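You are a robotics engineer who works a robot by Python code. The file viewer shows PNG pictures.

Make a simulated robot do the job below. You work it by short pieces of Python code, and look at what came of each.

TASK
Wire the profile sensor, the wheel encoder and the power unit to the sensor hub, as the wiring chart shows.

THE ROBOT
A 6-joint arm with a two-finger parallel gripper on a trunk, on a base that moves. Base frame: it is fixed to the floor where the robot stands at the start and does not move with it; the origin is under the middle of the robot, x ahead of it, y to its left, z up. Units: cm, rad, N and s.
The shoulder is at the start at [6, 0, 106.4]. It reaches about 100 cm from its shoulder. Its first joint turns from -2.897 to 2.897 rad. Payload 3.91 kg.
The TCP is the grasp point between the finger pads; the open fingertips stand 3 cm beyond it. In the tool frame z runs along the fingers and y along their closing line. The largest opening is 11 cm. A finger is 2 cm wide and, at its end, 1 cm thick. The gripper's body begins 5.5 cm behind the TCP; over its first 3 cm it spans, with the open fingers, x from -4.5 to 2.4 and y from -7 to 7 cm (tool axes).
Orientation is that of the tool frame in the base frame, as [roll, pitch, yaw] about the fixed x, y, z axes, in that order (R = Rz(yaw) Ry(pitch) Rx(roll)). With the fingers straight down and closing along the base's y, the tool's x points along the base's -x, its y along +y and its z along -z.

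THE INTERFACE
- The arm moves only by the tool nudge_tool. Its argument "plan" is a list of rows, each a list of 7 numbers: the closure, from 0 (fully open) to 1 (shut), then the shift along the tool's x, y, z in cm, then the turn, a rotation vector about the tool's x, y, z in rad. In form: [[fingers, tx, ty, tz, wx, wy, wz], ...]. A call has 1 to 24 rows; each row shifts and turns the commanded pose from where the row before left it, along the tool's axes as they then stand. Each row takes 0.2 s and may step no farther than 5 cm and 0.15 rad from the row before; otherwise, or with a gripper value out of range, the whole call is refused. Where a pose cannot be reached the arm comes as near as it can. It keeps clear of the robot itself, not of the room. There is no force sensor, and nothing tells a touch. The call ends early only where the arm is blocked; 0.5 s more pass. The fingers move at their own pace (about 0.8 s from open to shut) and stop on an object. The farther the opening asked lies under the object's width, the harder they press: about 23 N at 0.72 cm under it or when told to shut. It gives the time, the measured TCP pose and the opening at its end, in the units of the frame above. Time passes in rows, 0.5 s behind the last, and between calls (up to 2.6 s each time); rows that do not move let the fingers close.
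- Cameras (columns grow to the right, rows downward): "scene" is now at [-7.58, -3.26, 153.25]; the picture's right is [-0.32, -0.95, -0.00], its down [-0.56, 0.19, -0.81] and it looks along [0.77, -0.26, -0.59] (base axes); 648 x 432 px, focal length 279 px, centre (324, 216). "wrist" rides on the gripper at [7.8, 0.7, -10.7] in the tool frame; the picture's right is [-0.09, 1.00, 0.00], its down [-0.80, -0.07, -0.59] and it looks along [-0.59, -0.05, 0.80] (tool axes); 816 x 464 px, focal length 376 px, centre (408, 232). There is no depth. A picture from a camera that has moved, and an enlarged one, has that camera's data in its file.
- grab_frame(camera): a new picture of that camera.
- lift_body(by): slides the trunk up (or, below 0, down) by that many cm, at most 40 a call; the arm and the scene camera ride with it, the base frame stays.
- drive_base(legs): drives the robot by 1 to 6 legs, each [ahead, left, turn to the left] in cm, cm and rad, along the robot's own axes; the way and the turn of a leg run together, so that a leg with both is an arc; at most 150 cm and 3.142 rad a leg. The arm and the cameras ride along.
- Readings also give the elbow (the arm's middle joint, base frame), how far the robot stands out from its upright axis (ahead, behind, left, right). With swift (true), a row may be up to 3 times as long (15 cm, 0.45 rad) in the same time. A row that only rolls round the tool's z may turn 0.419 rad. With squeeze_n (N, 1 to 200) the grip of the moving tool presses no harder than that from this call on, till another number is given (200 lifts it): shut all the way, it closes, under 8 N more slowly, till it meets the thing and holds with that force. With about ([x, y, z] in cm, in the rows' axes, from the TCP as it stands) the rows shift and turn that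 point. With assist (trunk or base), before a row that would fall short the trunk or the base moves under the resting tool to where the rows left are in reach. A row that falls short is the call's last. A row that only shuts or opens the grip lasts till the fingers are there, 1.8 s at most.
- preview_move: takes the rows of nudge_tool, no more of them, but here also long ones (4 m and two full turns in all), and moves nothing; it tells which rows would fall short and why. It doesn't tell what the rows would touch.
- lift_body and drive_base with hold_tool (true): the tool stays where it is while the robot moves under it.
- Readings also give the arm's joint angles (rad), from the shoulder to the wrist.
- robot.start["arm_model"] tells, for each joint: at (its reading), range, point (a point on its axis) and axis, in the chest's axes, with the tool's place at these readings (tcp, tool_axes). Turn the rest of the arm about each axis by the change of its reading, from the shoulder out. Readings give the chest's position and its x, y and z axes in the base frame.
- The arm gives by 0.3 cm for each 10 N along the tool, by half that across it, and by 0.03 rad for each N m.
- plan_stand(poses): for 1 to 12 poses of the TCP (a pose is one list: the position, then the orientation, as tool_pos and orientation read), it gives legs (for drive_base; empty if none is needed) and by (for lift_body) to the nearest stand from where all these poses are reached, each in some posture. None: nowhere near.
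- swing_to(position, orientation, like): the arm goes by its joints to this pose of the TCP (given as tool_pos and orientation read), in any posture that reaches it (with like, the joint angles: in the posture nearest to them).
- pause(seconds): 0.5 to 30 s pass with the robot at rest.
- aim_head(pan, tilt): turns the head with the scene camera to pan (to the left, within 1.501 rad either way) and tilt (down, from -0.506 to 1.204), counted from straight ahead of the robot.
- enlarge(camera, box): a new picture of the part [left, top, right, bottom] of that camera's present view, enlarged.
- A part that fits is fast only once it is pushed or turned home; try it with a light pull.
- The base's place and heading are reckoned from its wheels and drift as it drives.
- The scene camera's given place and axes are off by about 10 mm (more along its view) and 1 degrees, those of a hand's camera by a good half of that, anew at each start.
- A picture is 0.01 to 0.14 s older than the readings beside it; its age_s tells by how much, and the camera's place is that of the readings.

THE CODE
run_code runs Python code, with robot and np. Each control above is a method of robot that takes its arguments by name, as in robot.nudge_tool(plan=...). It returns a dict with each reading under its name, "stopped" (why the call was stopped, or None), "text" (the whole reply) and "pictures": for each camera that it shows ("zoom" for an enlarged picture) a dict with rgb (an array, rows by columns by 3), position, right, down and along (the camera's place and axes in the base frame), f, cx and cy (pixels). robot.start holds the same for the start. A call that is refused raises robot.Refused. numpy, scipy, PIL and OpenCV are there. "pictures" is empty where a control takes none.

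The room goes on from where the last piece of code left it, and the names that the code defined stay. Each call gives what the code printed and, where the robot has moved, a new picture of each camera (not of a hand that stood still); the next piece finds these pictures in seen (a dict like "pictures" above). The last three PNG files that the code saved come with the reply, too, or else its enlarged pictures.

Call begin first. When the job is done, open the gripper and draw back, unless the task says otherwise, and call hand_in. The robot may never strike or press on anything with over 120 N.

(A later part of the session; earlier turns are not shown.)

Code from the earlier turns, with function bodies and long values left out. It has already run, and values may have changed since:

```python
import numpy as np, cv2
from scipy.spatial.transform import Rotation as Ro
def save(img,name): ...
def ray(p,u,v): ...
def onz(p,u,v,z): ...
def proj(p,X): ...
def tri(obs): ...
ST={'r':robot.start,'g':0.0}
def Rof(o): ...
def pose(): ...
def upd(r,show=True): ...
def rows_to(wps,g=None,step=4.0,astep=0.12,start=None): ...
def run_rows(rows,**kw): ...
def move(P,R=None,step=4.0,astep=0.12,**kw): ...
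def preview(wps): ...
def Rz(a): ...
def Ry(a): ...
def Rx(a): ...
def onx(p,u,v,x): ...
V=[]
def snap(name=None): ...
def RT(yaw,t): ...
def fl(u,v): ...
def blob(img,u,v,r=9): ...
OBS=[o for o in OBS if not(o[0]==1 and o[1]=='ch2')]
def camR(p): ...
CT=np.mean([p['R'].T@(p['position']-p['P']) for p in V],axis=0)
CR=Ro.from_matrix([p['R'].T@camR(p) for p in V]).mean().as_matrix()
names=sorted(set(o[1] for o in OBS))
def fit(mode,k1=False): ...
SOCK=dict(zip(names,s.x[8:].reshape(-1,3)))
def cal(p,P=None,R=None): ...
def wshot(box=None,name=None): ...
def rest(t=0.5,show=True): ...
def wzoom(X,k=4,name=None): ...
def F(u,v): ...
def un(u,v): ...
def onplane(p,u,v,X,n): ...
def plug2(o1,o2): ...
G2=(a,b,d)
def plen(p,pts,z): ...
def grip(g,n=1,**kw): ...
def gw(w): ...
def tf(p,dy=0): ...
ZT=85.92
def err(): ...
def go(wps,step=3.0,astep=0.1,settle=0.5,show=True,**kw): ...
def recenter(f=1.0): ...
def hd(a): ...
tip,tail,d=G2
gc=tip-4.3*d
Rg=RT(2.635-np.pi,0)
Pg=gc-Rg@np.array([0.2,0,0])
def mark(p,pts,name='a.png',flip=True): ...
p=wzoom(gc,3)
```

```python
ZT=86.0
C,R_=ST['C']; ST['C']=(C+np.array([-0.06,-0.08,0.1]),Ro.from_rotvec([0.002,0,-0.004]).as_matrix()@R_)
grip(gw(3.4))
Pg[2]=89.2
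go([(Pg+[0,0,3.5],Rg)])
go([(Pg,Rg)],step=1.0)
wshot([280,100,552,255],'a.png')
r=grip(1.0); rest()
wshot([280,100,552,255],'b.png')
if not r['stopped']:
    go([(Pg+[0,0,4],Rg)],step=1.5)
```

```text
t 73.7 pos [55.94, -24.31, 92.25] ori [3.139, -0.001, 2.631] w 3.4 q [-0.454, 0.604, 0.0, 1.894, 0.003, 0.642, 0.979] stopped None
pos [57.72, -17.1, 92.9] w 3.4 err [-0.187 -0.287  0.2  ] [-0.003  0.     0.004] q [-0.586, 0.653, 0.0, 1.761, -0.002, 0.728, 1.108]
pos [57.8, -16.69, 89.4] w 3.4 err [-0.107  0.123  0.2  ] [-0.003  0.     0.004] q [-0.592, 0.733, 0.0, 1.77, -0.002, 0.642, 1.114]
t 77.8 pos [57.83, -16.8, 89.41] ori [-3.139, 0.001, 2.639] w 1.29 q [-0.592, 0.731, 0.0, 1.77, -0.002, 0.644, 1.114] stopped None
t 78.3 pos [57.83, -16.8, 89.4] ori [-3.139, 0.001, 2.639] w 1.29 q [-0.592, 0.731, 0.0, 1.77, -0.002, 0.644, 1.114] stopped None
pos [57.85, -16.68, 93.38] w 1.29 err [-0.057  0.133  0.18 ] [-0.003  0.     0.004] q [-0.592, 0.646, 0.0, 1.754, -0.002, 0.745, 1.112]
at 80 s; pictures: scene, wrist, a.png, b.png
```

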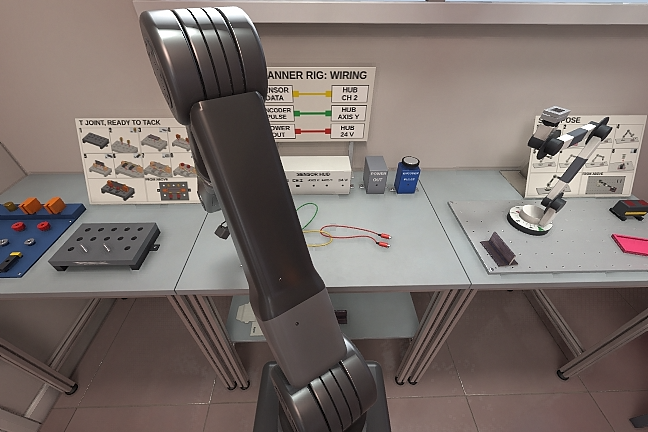

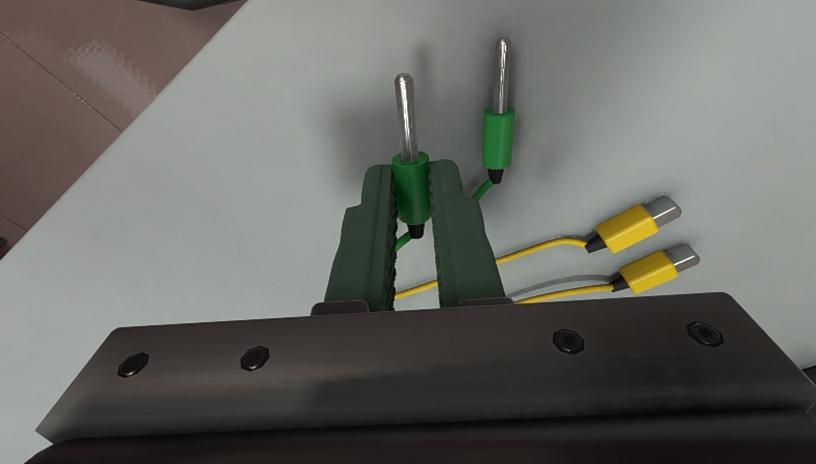

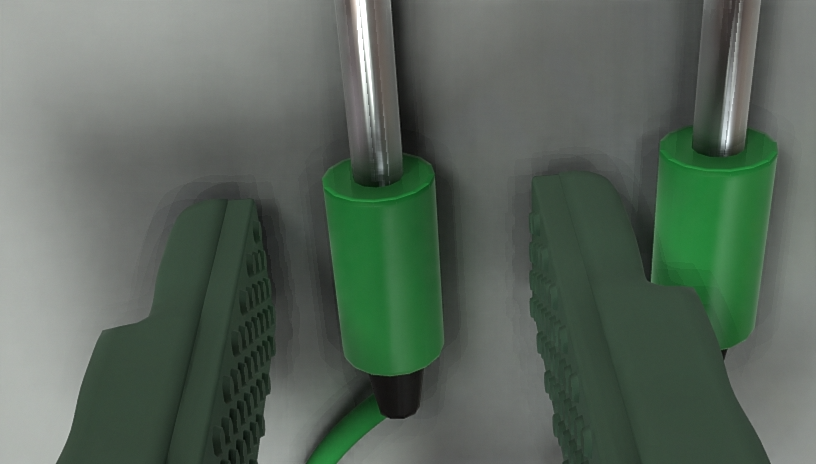

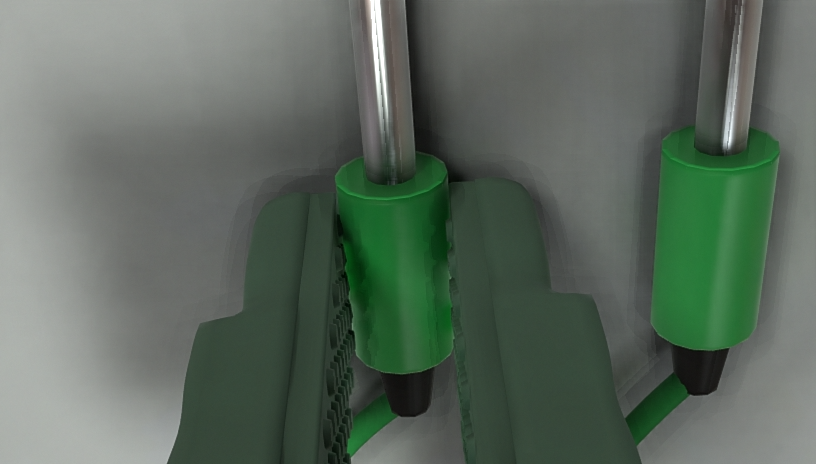

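```python
go([([61,-26,102],RT(0.2,0)),([67,-46,103],RT(1.1,0)),([76,-60,98],RT(1.7,0)),([80.5,-67,94],RT(1.92,0))],step=2.5,astep=0.08)
z=robot.enlarge(camera='scene',box=[215,150,425,290])
```

```text
pos [80.61, -66.85, 94.05] w 1.29 err [0.11 0.15 0.05] [0.001 0.003 0.001] q [0.391, 1.087, 0.0, 0.805, 0.0, 1.25, -2.292]
at 89 s; pictures: scene, wrist, 130_zoom.png
```

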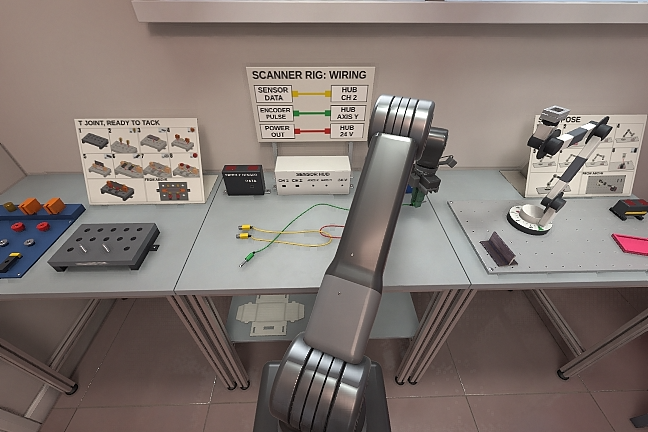

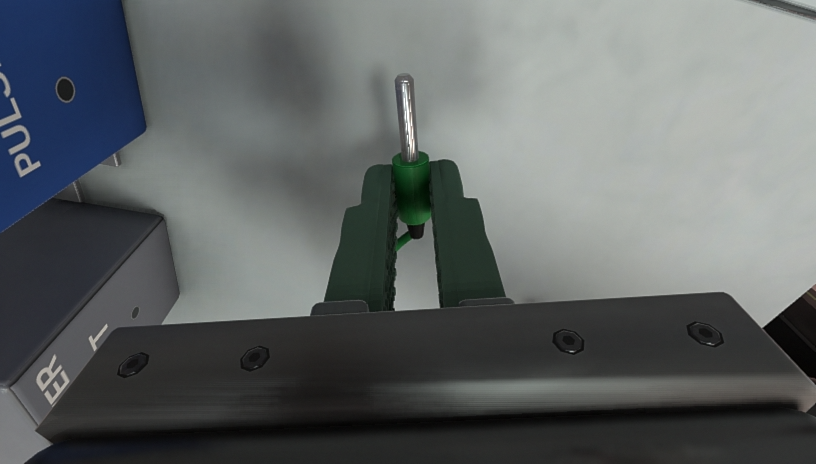

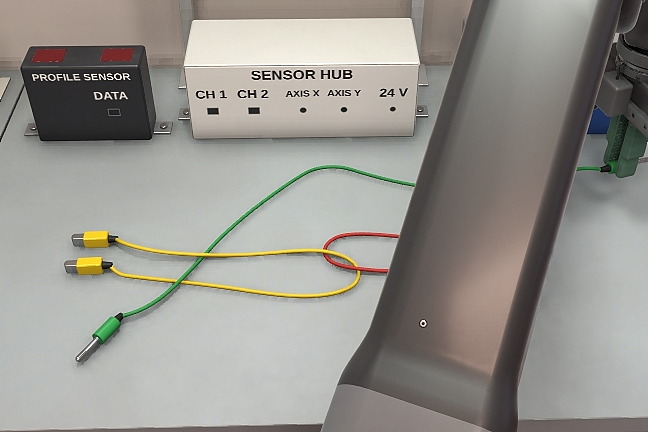

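```python
go([([80.5,-67,89.35],None)],step=1.2)
grip(gw(3.4))
go([([80.5,-67,96],None)])
C1=wshot(); C1z=wzoom([80.8,-67.8,86.7],3,'a.png')
go([([79.5,-66,96],RT(0.35,0.2))])
C2z=wzoom([80.8,-67.8,86.7],3,'b.png')
go([([79.5,-64.5,94],RT(-1.22,np.radians(25)))])
C3z=wzoom([80.8,-67.8,86.7],3,'c.png')
```

```text
pos [80.77, -66.89, 89.4] w 1.29 err [0.27 0.11 0.05] [0.001 0.003 0.001] q [0.391, 1.148, 0.0, 0.819, 0.0, 1.175, -2.293]
t 92.0 pos [80.64, -66.83, 89.54] ori [3.139, 0.004, -1.222] w 3.37 q [0.391, 1.147, 0.0, 0.82, 0.002, 1.176, -2.292] stopped None
pos [80.56, -66.9, 96.02] w 3.37 err [0.06 0.1  0.02] [0.003 0.004 0.001] q [0.393, 1.068, 0.0, 0.789, 0.002, 1.286, -2.295]
pos [79.53, -65.91, 95.9] w 3.37 err [ 0.03  0.09 -0.1 ] [-0.    -0.001  0.   ] q [0.428, 0.972, 0.0, 0.965, 0.157, 1.061, -0.829]
pos [79.59, -64.46, 94.09] w 3.37 err [0.09 0.04 0.09] [-0.005  0.001  0.   ] q [0.267, 0.96, 0.0, 1.234, -0.536, 0.763, 1.328]
at 102 s; pictures: scene, wrist, a.png, b.png, c.png
```

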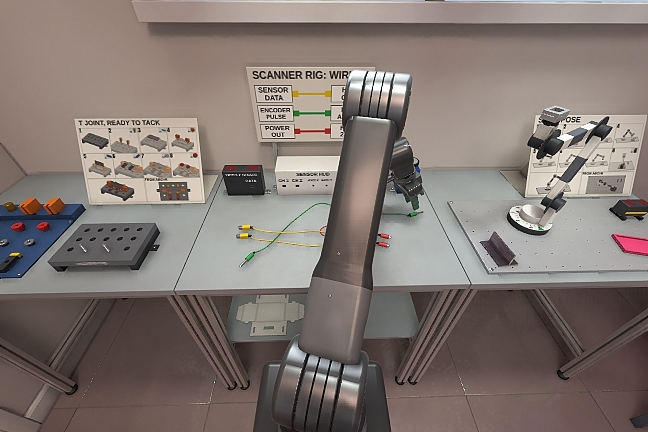

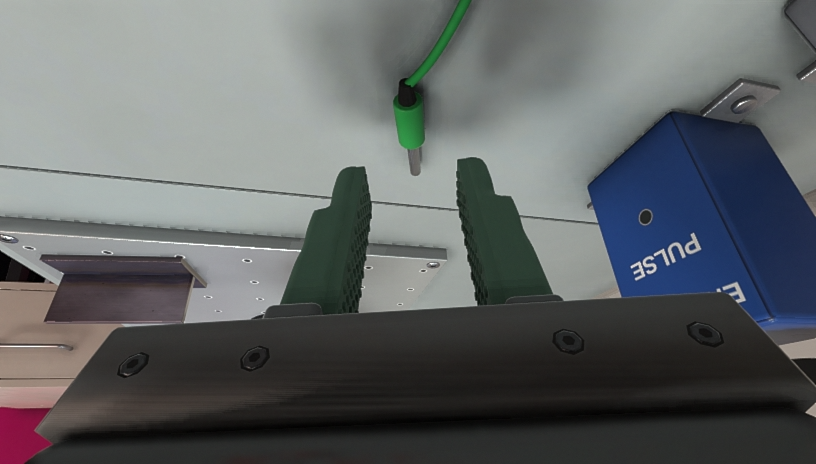

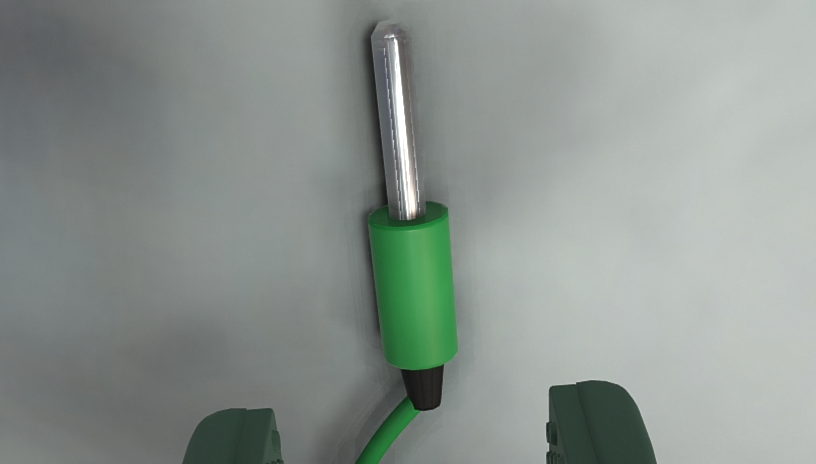

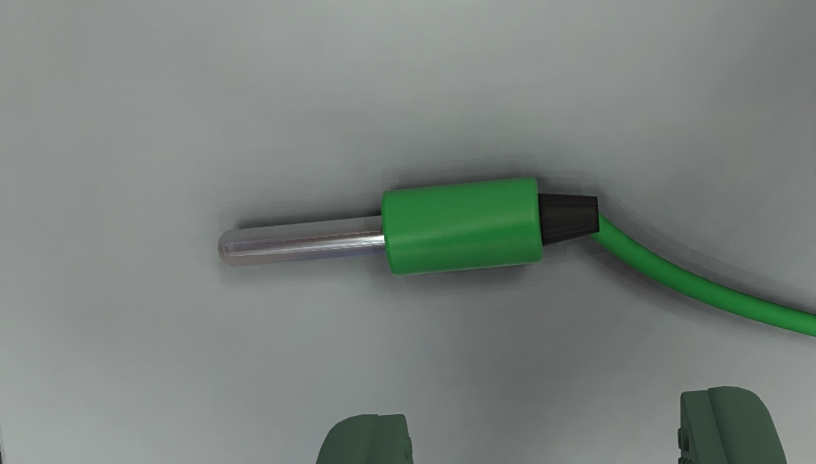

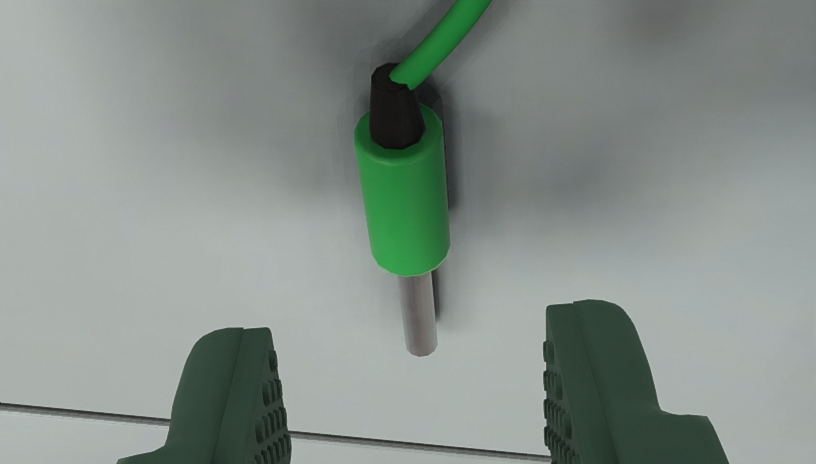

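```python
G2=plug2([(C1z,388,28),(C2z,218,248),(C3z,421,347)],[(C1z,427,399),(C2z,599,214),(C3z,392,77)])
go([([82,-62,106],RT(-0.35,0.55))])
D1=wshot(name='a.png')
go([([82,-72,107],RT(0.45,0.4))])
D2=wshot(name='b.png')
```

```text
tip [ 81.945 -70.854  86.707] [0.07, 0.07, 0.0] tail [ 79.639 -64.753  86.682] [0.04, 0.02, 0.02] len 6.522145256346597 yaw -1.209469287843048 pitch 0.0038485396814219755
pos [82.13, -61.87, 106.04] w 3.37 err [0.13 0.13 0.04] [-0.002 -0.002 -0.   ] q [0.305, 0.738, 0.0, 1.22, -0.059, 0.632, 0.101]
pos [82.06, -71.84, 106.76] w 3.37 err [ 0.06  0.16 -0.24] [-0.    -0.001  0.003] q [0.546, 0.96, 0.0, 0.67, 0.346, 1.295, -1.04]
at 107 s; pictures: scene, wrist, a.png, b.png
```

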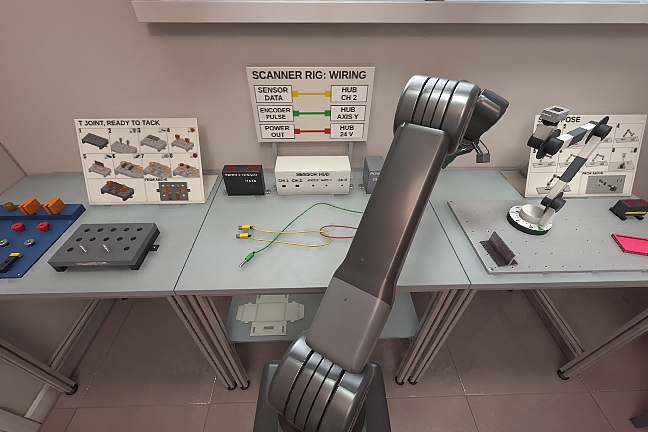

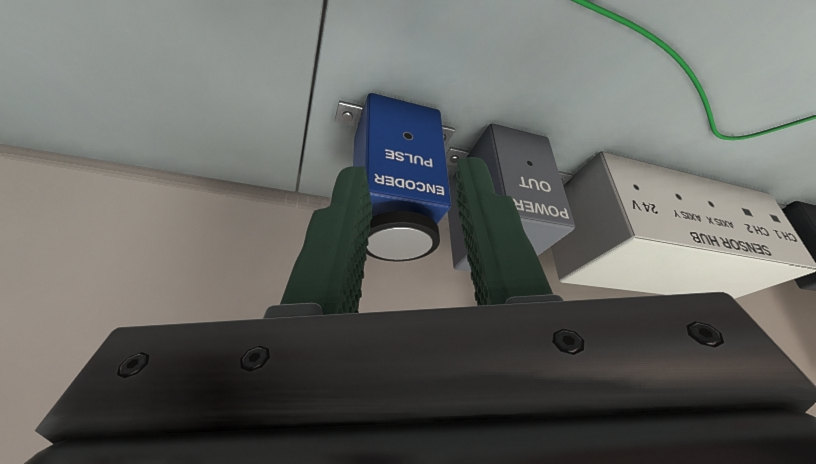

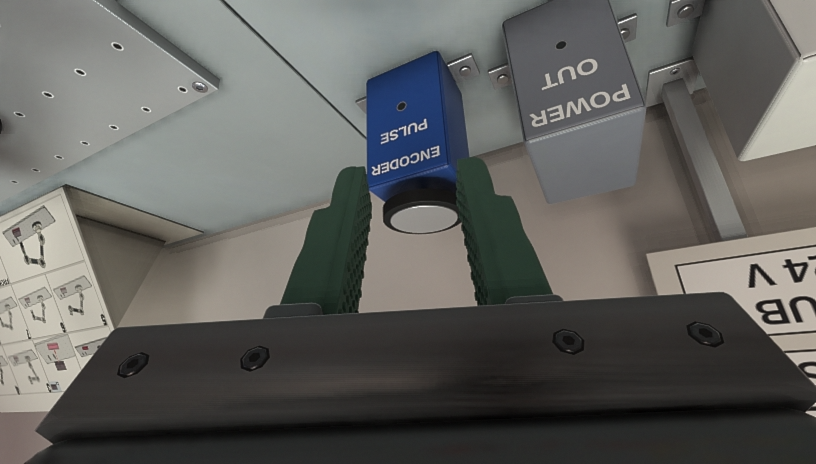

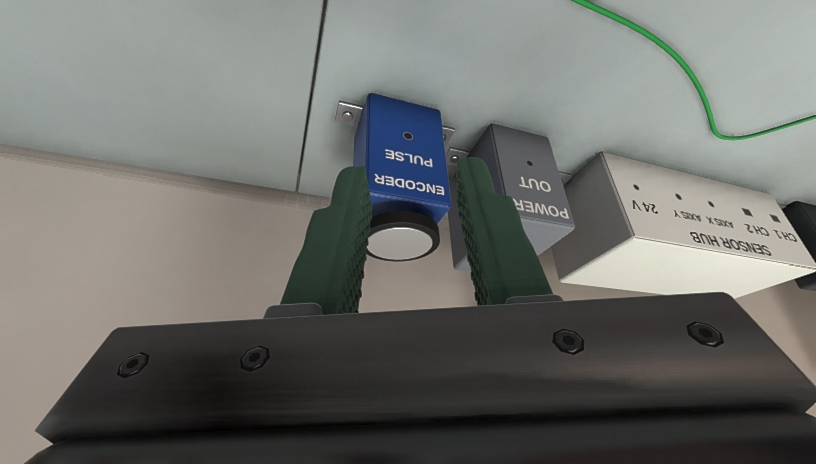

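```python
X,e=tri([(D1,399.5,243),(D2,423,219)]);print('wheel top',X,e)
print('rim',onz(D1,438,243,X[2]),onz(D1,402,222,X[2]),onz(D2,420,201,X[2]))
print('enc top corner',tri([(D1,450,205),(D2,448,163)]))
print('pow top corner',tri([(D1,574,224),(D2,645,106)]))
V.append(D1);V.append(D2);V.append(C1)
for i,d in {10:dict(pulse=(407,135),out=(529,163),v24=(636,187),ay=(679,196),ax=(711,204)),11:dict(pulse=(402,106),out=(561,45))}.items():
    for n,(u,v) in d.items():
        uv,c=blob(V[i]['rgb'],u,v,7); print(i,n,uv,proj(V[i],SOCK[n]))
        if uv: OBS.append((i,n,*uv))
uv,c=blob(C1['rgb'],65,90,18);print(uv,proj(C1,SOCK['pulse']))
save(C1['rgb'],'a.png')
s,e=fit('tool')
```

```text
wheel top [ 91.05  -67.096 101.59 ] [1.3, 1.3]
rim [ 95.897 -65.603 101.59 ] [ 91.002 -66.227 101.59 ] [ 87.236 -69.092 101.59 ]
enc top corner (array([ 90.779, -64.577,  98.433]), [2.85, 2.85])
pow top corner (array([ 79.816, -59.504, 103.959]), [4.33, 4.33])
10 pulse None [400.598 105.004]
10 out (526.1095890410959, 161.65829528158295) [560.744  45.686]
10 v24 None [820.978 -54.27 ]
10 ay None [ 994.205 -118.652]
10 ax None [1184.355 -192.571]
11 pulse (403.75925925925924, 101.77188552188552) [409.716 136.446]
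11 out (561.0192723697148, 47.71140609636185) [531.258 164.706]
None [105.008  82.961]
tool rms 18.11232557426707 x [-3.4307, -0.3485, -0.8697, -0.0252, -0.0027, 0.019, 0.0, 0.0] sd [0.0411, 0.0687, 0.0363, 0.0013, 0.0009, 0.0006, 0.0, 0.0]
   ax [ 90.461 -34.415  91.227]
   ay [ 91.429 -39.295  91.456]
   ch1 [ 90.379 -23.233  91.497]
   ch2 [ 90.177 -28.267  91.321]
   data [ 89.985 -10.643  91.155]
   out [ 91.835 -59.297  92.041]
   pulse [ 91.834 -70.841  90.964]
   v24 [ 92.125 -45.752  91.027]
at 107 s; pictures: a.png
```

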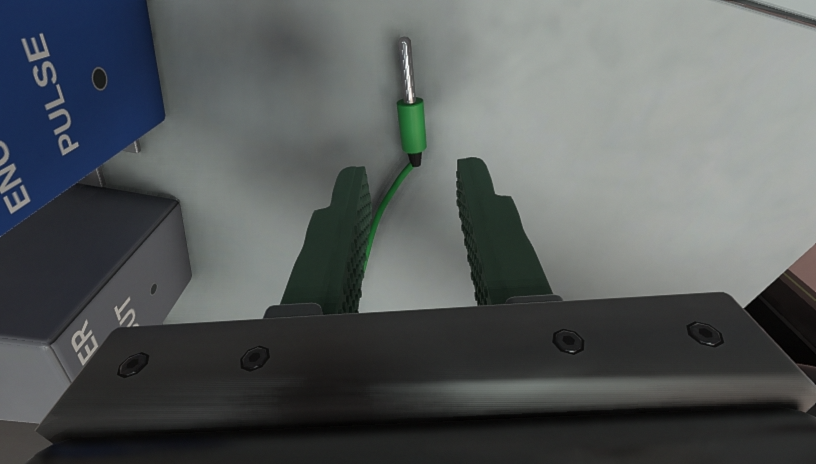

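```python
OBS=[o for o in OBS if o[0]<10]
X,e=tri([(D2,399.5,243),(D1,423,219)]);print('wheel top',X,e)
print('rim',onz(D2,438,243,X[2]),onz(D2,402,222,X[2]),onz(D1,420,201,X[2]))
print('enc top corner',tri([(D2,450,205),(D1,448,163)]))
print('pow top corner',tri([(D2,574,224),(D1,645,106)]))
for i,d in {11:dict(pulse=(407,135),out=(529,163),v24=(636,187),ay=(679,196),ax=(711,204)),10:dict(pulse=(402,106),out=(561,45)),12:dict(pulse=(100,79),out=(154,289))}.items():
    for n,(u,v) in d.items():
        uv,c=blob(V[i]['rgb'],u,v,16 if (i,n)==(12,'pulse') else 8); print(i,n,np.round(uv,1) if uv else None,proj(V[i],SOCK[n]))
        if uv: OBS.append((i,n,*uv))
s,e=fit('tool');print(np.round(e.reshape(-1,2),1).tolist())
```

```text
wheel top [ 96.317 -66.825  99.182] [0.07, 0.07]
rim [ 95.248 -63.985  99.182] [ 93.192 -67.801  99.182] [ 93.423 -65.857  99.182]
enc top corner (array([ 93.441, -63.6  ,  96.708]), [0.05, 0.05])
pow top corner (array([ 92.948, -51.549,  96.595]), [0.18, 0.18])
11 pulse [408. 136.] [409.716 136.446]
11 out [529.8 163.4] [531.258 164.706]
11 v24 [636.3 187.3] [635.939 187.603]
11 ay [678.6 196.8] [677.852 197.583]
11 ax [711.1 204.2] [711.448 204.397]
10 pulse [401.6 106.3] [400.598 105.004]
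10 out [561.1  45.2] [560.744  45.686]
12 pulse [99.6 78.8] [105.008  82.961]
12 out [153.8 289. ] [155.822 291.229]
tool rms 0.5472054536371808 x [-0.2124, -0.1336, 0.5478, -0.0096, 0.0045, -0.0008, 0.0, -0.0] sd [0.0259, 0.051, 0.0293, 0.001, 0.0007, 0.0005, 0.0, 0.0]
   ax [ 91.771 -31.031  90.608]
   ay [ 92.065 -36.038  90.614]
   ch1 [ 91.263 -20.031  90.633]
   ch2 [ 91.514 -25.015  90.621]
   data [90.795 -8.021 90.571]
   out [ 92.772 -55.007  90.716]
   pulse [ 93.322 -66.942  90.636]
   v24 [ 92.263 -42.033  90.601]
[[0.0, -0.6], [-0.1, -0.1], [-0.1, -0.6], [-0.0, -0.5], [-0.0, -0.6], [0.1, -0.4], [-0.1, 0.2], [0.1, 1.0], [0.4, 0.3], [0.6, 0.4], [-1.0, 0.1], [-0.3, 0.6], [-0.7, 0.2], [-0.4, 0.3], [0.2, 0.3], [-0.2, -0.3], [-0.5, 0.2], [-1.3, 0.4], [-0.7, 1.3], [0.8, -1.3], [0.6, -1.8], [0.4, -0.5], [0.0, 0.2], [-0.0, -0.2], [-0.1, -0.3], [1.5, -0.5], [0.2, 0.6], [0.2, 0.8], [-0.1, 0.7], [-0.1, 0.7], [-0.2, 0.2], [-0.3, -1.0], [0.2, -0.4], [0.3, -0.5], [0.4, 0.6], [0.5, 0.8], [-0.2, 0.1], [-0.6, 0.5], [0.0, -0.0], [-0.8, -0.9], [-0.2, 0.1], [0.3, -0.0], [-0.1, -0.1]]
at 107 s; pictures: none, as the robot has not moved
```

```python
CT2=CT+CR@s.x[:3]; CR2=CR@Ro.from_rotvec(s.x[3:6]).as_matrix()
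SOCK=dict(zip(names,s.x[8:].reshape(-1,3)))
A=np.array(list(SOCK.values())); k=np.polyfit(A[:,1],A[:,0],1); YAW=-np.arctan(k[0]); print('face yaw',YAW, A[:,0]-np.polyval(k,A[:,1]))
def grasp_pose(gc,yaw,t,clear=0.14):
    R=RT(yaw,t); ztcp=ZT+clear+3*np.cos(t)+abs(np.sin(t))
    q=R@np.array([0.15,0,0]); zp=(ztcp+q[2]-gc[2])/np.cos(t)
    return gc-R@np.array([0.15,0,zp]),R,zp
def fine(P,R,tol=0.07,n=3):
    # closed loop on the readings; keeps the estimate of the commanded pose in step
    for i in range(n):
        M,Rm=pose(); e=M-P; er=Ro.from_matrix(Rm@R.T).as_rotvec()
        if np.abs(e).max()<tol and np.abs(er).max()<0.006: break
        C,Rc=ST['C']; go([(C-0.8*e,Ro.from_rotvec(-0.6*er).as_matrix()@Rc)],show=False,settle=0)
    M,Rm=pose(); print('fine',M,M-P,np.round(Ro.from_matrix(Rm@R.T).as_rotvec(),3))
tip,tail,d=G2
gc=tail+2.05*d; gc[2]=86.72
Pg,Rg,zp=grasp_pose(gc,-1.2095,np.radians(20)); print(Pg,zp)
go([([80,-66,98],RT(-0.8,0.35)),(Pg+[0,0,2.5],Rg)])
go([(Pg+[0,0,0.25],Rg)],step=1)
fine(Pg,Rg)
p=wshot([280,120,552,275]); mark(p,[tip,tail,gc],flip=False)
```

```text
face yaw 0.042953696763845646 [-0.007  0.072 -0.042 -0.005  0.006 -0.036  0.001  0.012]
[ 80.088 -65.941  89.301] 2.6921515910902474
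pos [80.28, -65.85, 91.73] w 3.37 err [ 0.192  0.091 -0.071] [-0.     0.001  0.002] q [0.304, 1.021, 0.0, 1.134, -0.387, 0.806, 1.169]
pos [80.29, -65.87, 89.61] w 3.37 err [0.202 0.071 0.059] [-0.     0.001  0.002] q [0.304, 1.054, 0.0, 1.138, -0.401, 0.773, 1.189]
fine [ 80.19 -65.78  89.28] [ 0.102  0.161 -0.021] [-0.     0.001  0.002]
at 115 s; pictures: scene, wrist, a.png
```

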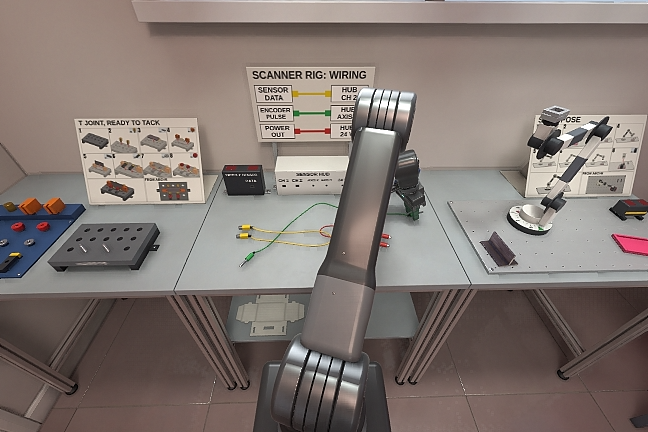

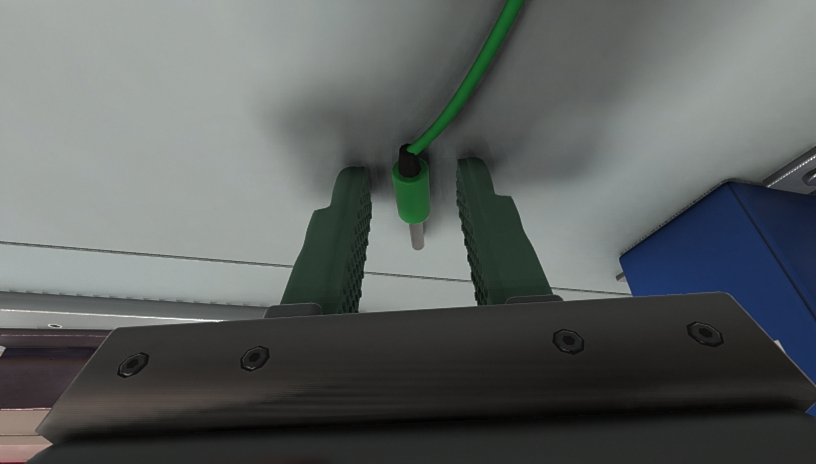

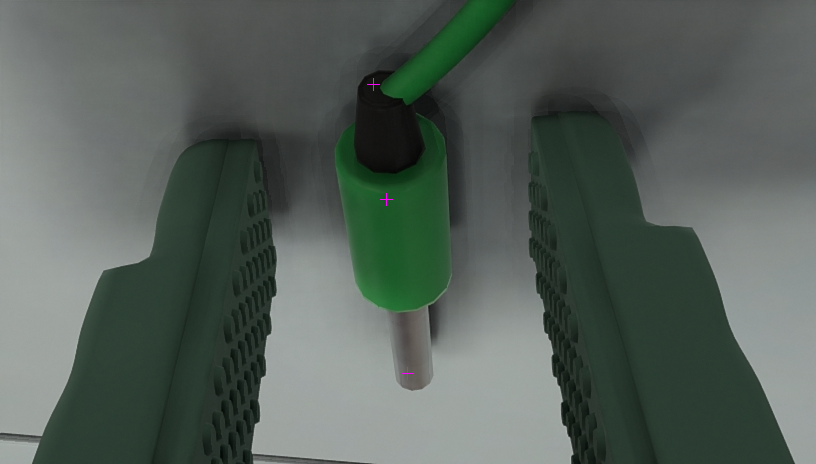

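```python
BOX=[345,130,481,260]
r=grip(1.0); rest()
H0=wshot(BOX)
if not r['stopped']:
    go([(Pg+[0,0,4],Rg)],step=1.5)
H1=wshot(BOX)
print(H0['rgb'].shape,H0['f'])
save(np.hstack([H0['rgb'],H1['rgb']]),'a.png')
```

```text
t 115.8 pos [80.17, -65.8, 89.26] ori [-3.139, 0.347, 1.935] w 1.3 q [0.305, 1.058, 0.0, 1.148, -0.407, 0.763, 1.192] stopped None
t 116.3 pos [80.17, -65.8, 89.27] ori [-3.139, 0.347, 1.935] w 1.3 q [0.305, 1.056, 0.0, 1.148, -0.405, 0.763, 1.192] stopped None
pos [80.07, -65.72, 93.39] w 1.3 err [-0.018  0.221  0.089] [0.001 0.003 0.002] q [0.302, 0.993, 0.0, 1.136, -0.379, 0.834, 1.155]
(464, 816, 3) 1343.6
at 118 s; pictures: scene, wrist, a.png
```

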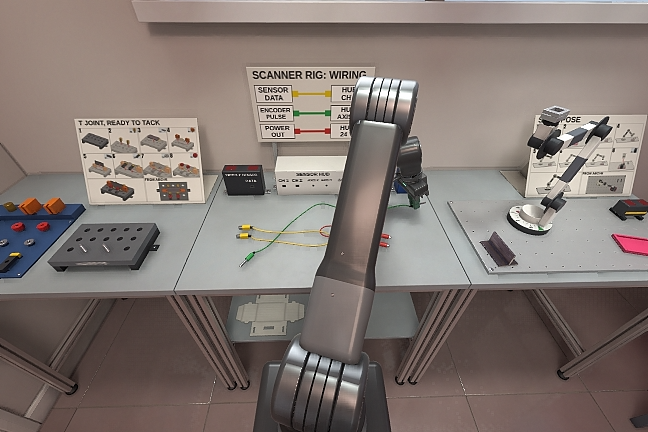

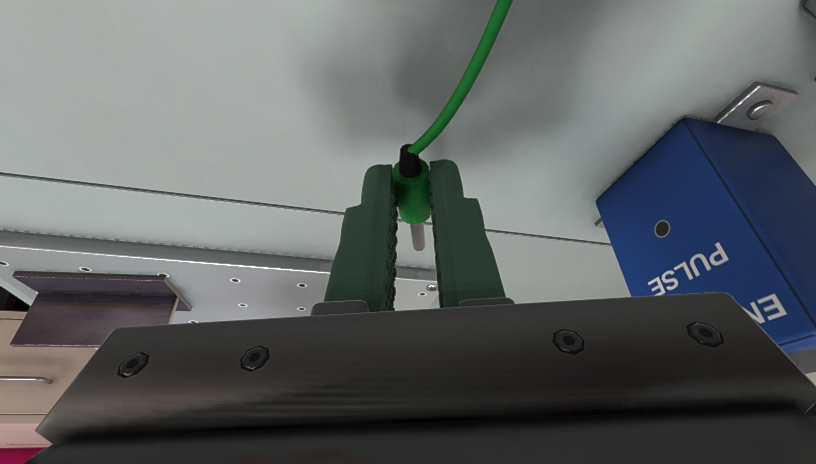

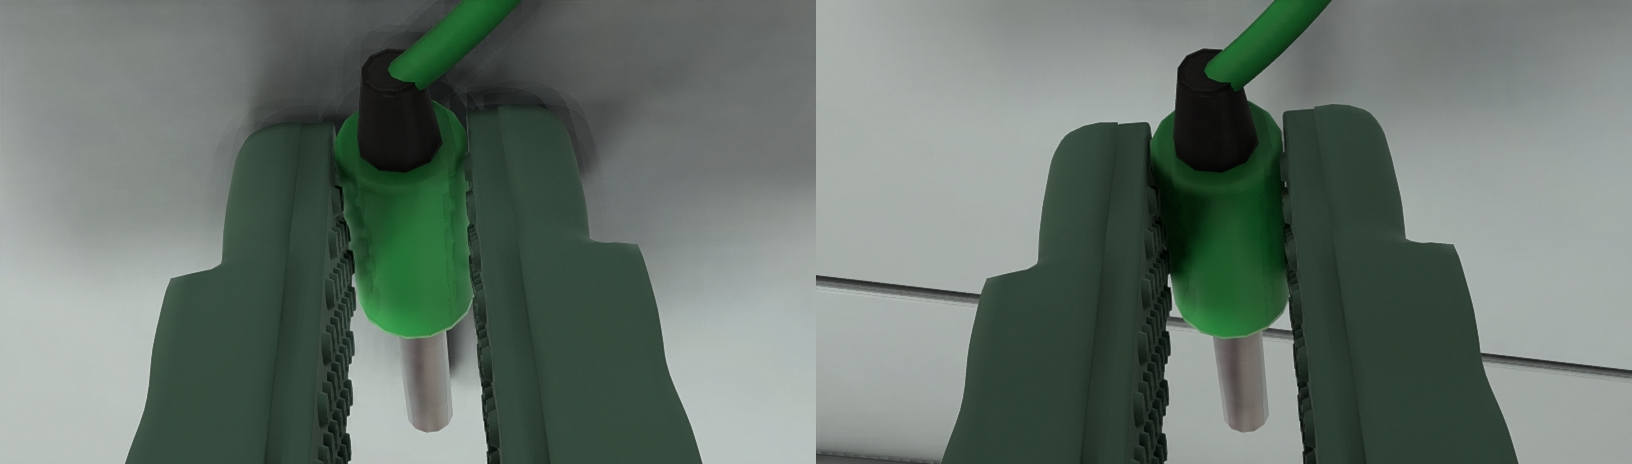

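```python
def circ(c,d,r,n=48):
    a=np.cross(d,[0,1,0]);
    if np.linalg.norm(a)<0.3: a=np.cross(d,[0,0,1])
    a/=np.linalg.norm(a);b=np.cross(d,a);t=np.linspace(0,2*np.pi,n,endpoint=False)
    return c+r*(np.outer(np.cos(t),a)+np.outer(np.sin(t),b))
def poly(im,p,X,col,closed=True):
    uv=np.array([proj(p,x) for x in X])-0.5
    cv2.polylines(im,[np.round(uv*16).astype(np.int32)],closed,col,1,cv2.LINE_AA,4)
GREEN=[(0,0.2),(0.2,0.3175),(3.0,0.725),(5.6,0.725),(6.6,0.3)]
def drawplug(im,p,tip,d,model,col=(255,0,255)):
    for s_,r_ in model: poly(im,p,circ(tip-s_*d,d,r_),col)
tl=onz(H0,389,70,86.72); tp=onz(H0,430,432,86.72+0.3175); tp[2]=86.72
d=(tp-tl)/np.linalg.norm(tp-tl); print(tl,tp,np.linalg.norm(tp-tl))
tp=tp+0.2*d
PT=H0['R'].T@(tp-H0['P']); PD=H0['R'].T@d; print('tip in tool',PT,'dir',PD)
im=H0['rgb'].copy(); drawplug(im,H0,tp,d,GREEN); save(im,'b.png')
NF=hd(YAW)
def ins_R(PD):
    # tool attitude that lays the plug's axis on the socket's, closing line level
    a=PD/np.linalg.norm(PD); b=np.array([0,1,0.]); b=b-a*(a@b); b/=np.linalg.norm(b)
    return np.column_stack([NF,np.cross([0,0,1],NF),[0,0,1]])@np.column_stack([a,b,np.cross(a,b)]).T
def ins_P(sock,gap,Ri): return SOCK[sock]-gap*NF-Ri@PT
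Ri=ins_R(PD); print(Ro.from_matrix(Ri).as_euler('xyz'),ins_P('pulse',1.5,Ri))
go([(ins_P('pulse',6,Ri),Ri)],step=1.5,astep=0.07)
go([(ins_P('pulse',1.5,Ri),Ri)],step=1)
def view(sock,model,name='a.png',k=6,rs=(0.35,0.42)):
    P,R=pose(); p=wzoom(P+R@PT,k); im=p['rgb'].copy()
    if model is not None:
        drawplug(im,p,P+R@PT,R@PD,model[:2])
        for r_ in rs: poly(im,p,circ(SOCK[sock],NF,r_),(0,255,255))
    save(np.hstack([p['rgb'][::-1,::-1][:,150:-150],im[::-1,::-1][:,150:-150]]),name); return p
p=view('pulse',GREEN)
```

```text
[ 79.722 -64.764  86.72 ] [ 82.075 -70.842  86.72 ] 6.517435295226807
tip in tool [-4.389 -0.004  4.299] dir [-0.94   0.006  0.34 ]
[ 3.142  0.347 -3.105] [ 86.237 -67.208  93.187]
pos [81.81, -67.21, 93.24] w 1.28 err [0.068 0.191 0.053] [0.002 0.003 0.001] q [0.436, 1.009, 0.0, 0.998, 0.208, 0.833, -0.574]
pos [86.44, -67.09, 93.01] w 1.28 err [ 0.203  0.118 -0.177] [0.002 0.003 0.001] q [0.407, 1.091, 0.0, 0.831, 0.183, 0.909, -0.517]
at 124 s; pictures: scene, wrist, b.png, a.png
```

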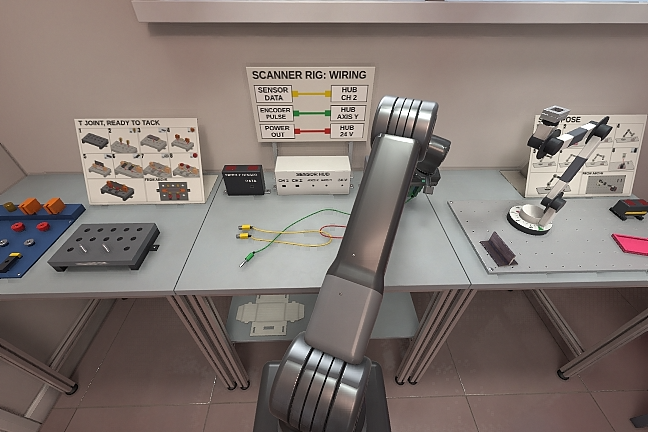

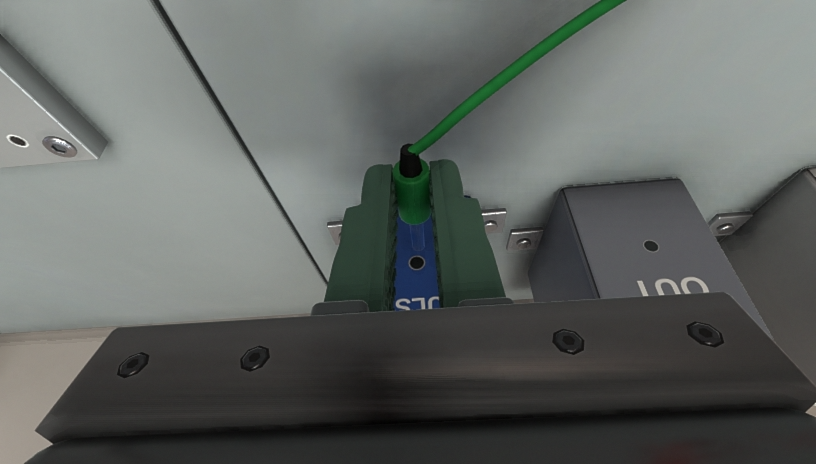

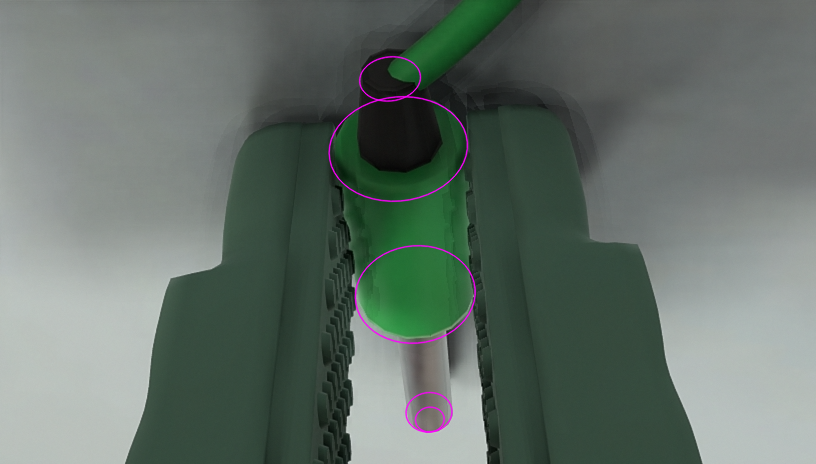

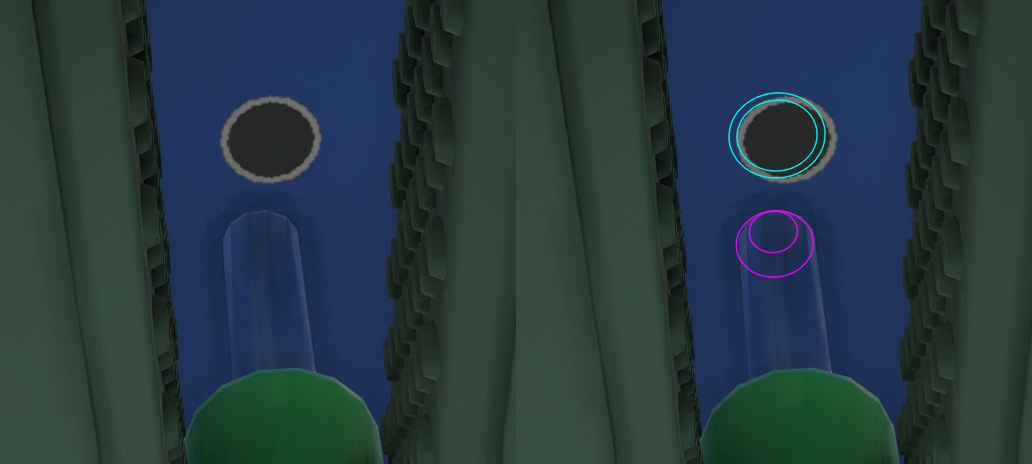

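```python
from scipy.ndimage import map_coordinates, gaussian_filter
LF=np.cross([0,0,1],NF); UP=np.array([0,0,1.])
def projN(p,X):
    d=X-p['position']; z=d@p['along']
    return p['cx']+p['f']*(d@p['right'])/z, p['cy']+p['f']*(d@p['down'])/z
def find_sock(p,sock,rr=(0.26,0.40),lo=-0.3,span=0.35):
    g=gaussian_filter(p['rgb'].astype(float).mean(2),1.0)
    t=np.linspace(0,2*np.pi,72,endpoint=False); t=t[np.sin(t)>=lo]
    dirs=np.outer(np.cos(t),LF)+np.outer(np.sin(t),UP)
    def score(a,b,r):
        c=SOCK[sock]+a*LF+b*UP
        u,v=projN(p,c+(r+0.02)*dirs); u2,v2=projN(p,c+(r-0.02)*dirs)
        df=map_coordinates(g,[v-.5,u-.5],order=1,mode='nearest')-map_coordinates(g,[v2-.5,u2-.5],order=1,mode='nearest')
        ins=map_coordinates(g,[v2-.5,u2-.5],order=1,mode='nearest')
        return np.mean(np.clip(df/(ins+10),-1,1))
    best=max((score(a,b,r),a,b,r) for a in np.arange(-span,span,0.03) for b in np.arange(-span,span,0.03) for r in np.arange(rr[0],rr[1],0.025))
    _,a0,b0,r0=best
    best=max((score(a,b,r),a,b,r) for a in a0+np.arange(-.03,.031,0.006) for b in b0+np.arange(-.03,.031,0.006) for r in r0+np.arange(-.025,.026,0.005))
    return best
def measure(sock,model,name='a.png',rr=(0.30,0.40),lo=-0.3):
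    P,R=pose(); p=wzoom(P+R@PT,6); im=p['rgb'].copy()
    sc,a,b,r=find_sock(p,sock,rr,lo); c=SOCK[sock]+a*LF+b*UP
    tip=P+R@PT; e=c-tip
    drawplug(im,p,tip,R@PD,model[:2]); poly(im,p,circ(c,NF,r),(0,255,255))
    save(np.hstack([p['rgb'][::-1,::-1][:,150:-150],im[::-1,::-1][:,150:-150]]),name)
    dd=R@PD
    print(f'score {sc:.2f} sock off {a:.3f} {b:.3f} r {r:.3f} | gap {e@NF:.3f} need left {e@LF:.3f} up {e@UP:.3f} | axis left {dd@LF:.4f} up {dd@UP:.4f}')
    return e@NF,e@LF,e@UP
def shift(f=0,l=0,u=0,**kw):
    C,Rc=ST['C']; kw.setdefault('step',0.5); return go([(C+f*NF+l*LF+u*UP,Rc)],**kw)
PT=PT+np.array([0,-0.015,0])
g,l,u=measure('pulse',GREEN)
shift(g-0.9,l,u); g,l,u=measure('pulse',GREEN,'b.png')
shift(g-0.45,l,u); g,l,u=measure('pulse',GREEN,'c.png')
```

```text
score 1.00 sock off -0.086 -0.056 r 0.375 | gap 1.300 need left -0.190 up 0.137 | axis left 0.0006 up -0.0030
pos [86.82, -67.3, 93.23] w 1.28 err [ 0.174  0.081 -0.094] [0.002 0.002 0.001] q [0.407, 1.1, 0.0, 0.81, 0.182, 0.922, -0.513]
score 1.00 sock off -0.110 0.094 r 0.375 | gap 0.927 need left 0.012 up 0.062 | axis left 0.0006 up -0.0020
pos [87.29, -67.16, 93.27] w 1.28 err [ 0.168  0.188 -0.115] [0.002 0.002 0.001] q [0.403, 1.108, 0.0, 0.791, 0.178, 0.932, -0.508]
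score 1.00 sock off 0.010 0.046 r 0.370 | gap 0.451 need left 0.013 up -0.026 | axis left 0.0006 up -0.0020
at 126 s; pictures: scene, wrist, a.png, b.png, c.png
```

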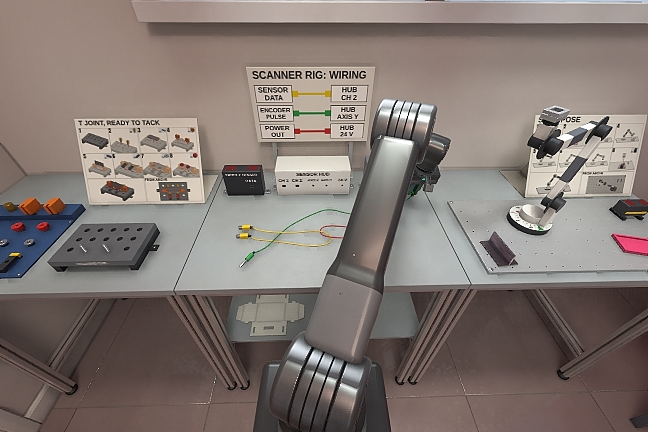

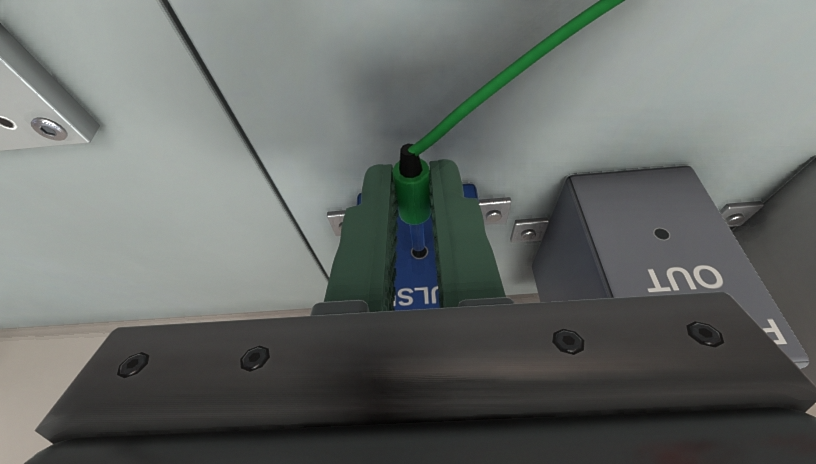

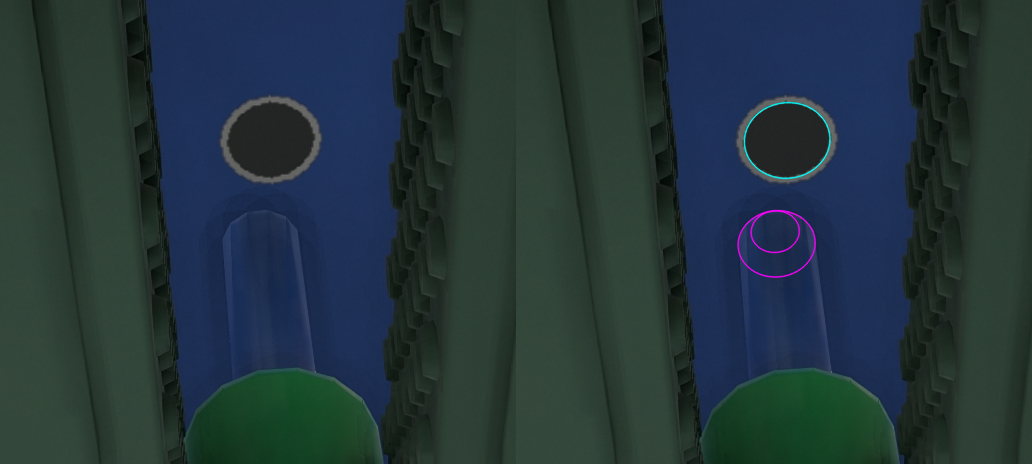

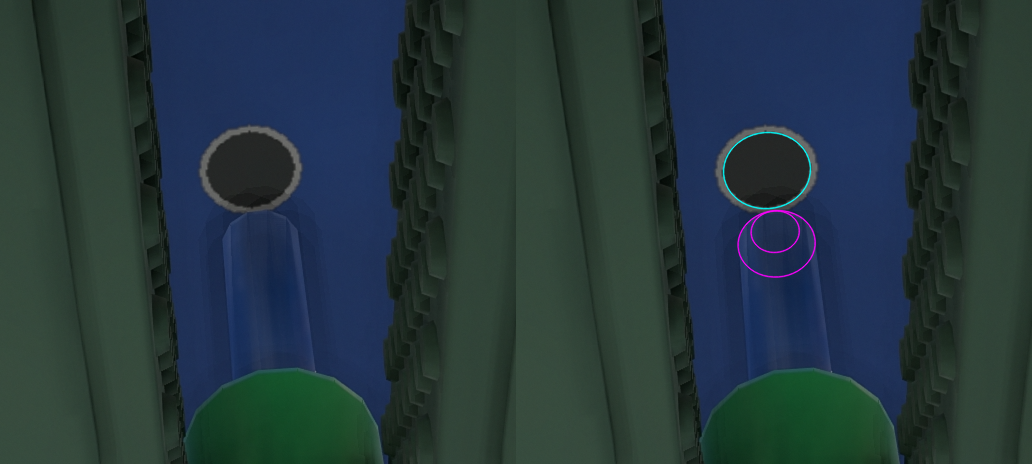

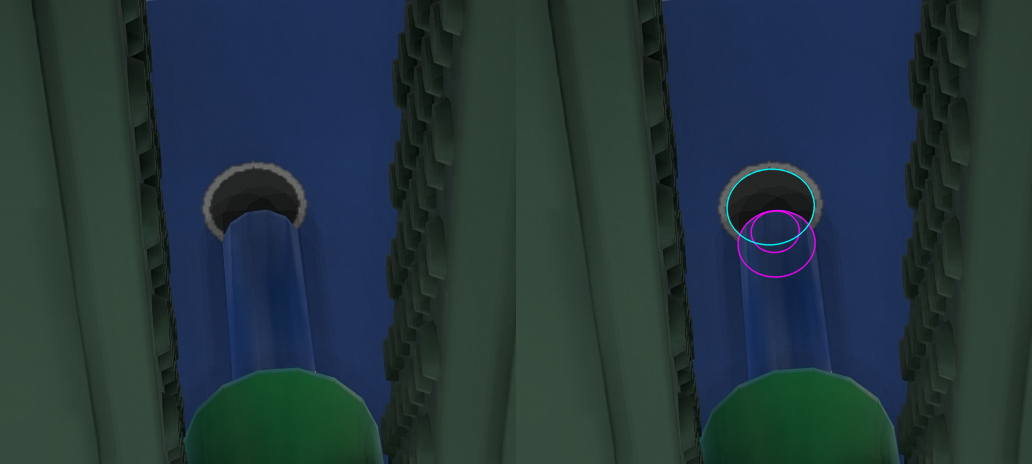

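```python
shift(0.5,0.01,-0.015,step=0.25); g,l,u=measure('pulse',GREEN,'a.png',lo=0.2)
shift(0.5,0,0,step=0.25); g,l,u=measure('pulse',GREEN,'b.png',lo=0.2)
```

```text
pos [87.82, -67.12, 93.35] w 1.28 err [ 0.199  0.197 -0.02 ] [0.002 0.002 0.001] q [0.4, 1.117, 0.0, 0.768, 0.176, 0.946, -0.499]
score 0.31 sock off -0.008 -0.044 r 0.390 | gap -0.080 need left -0.023 up -0.196 | axis left 0.0006 up -0.0020
pos [88.13, -67.2, 93.12] w 1.28 err [ 0.01   0.095 -0.25 ] [0.003 0.004 0.001] q [0.398, 1.127, 0.0, 0.75, 0.173, 0.955, -0.496]
score 0.30 sock off 0.088 -0.122 r 0.290 | gap -0.381 need left 0.162 up -0.033 | axis left 0.0009 up -0.0040
at 129 s; pictures: scene, wrist, a.png, b.png
```

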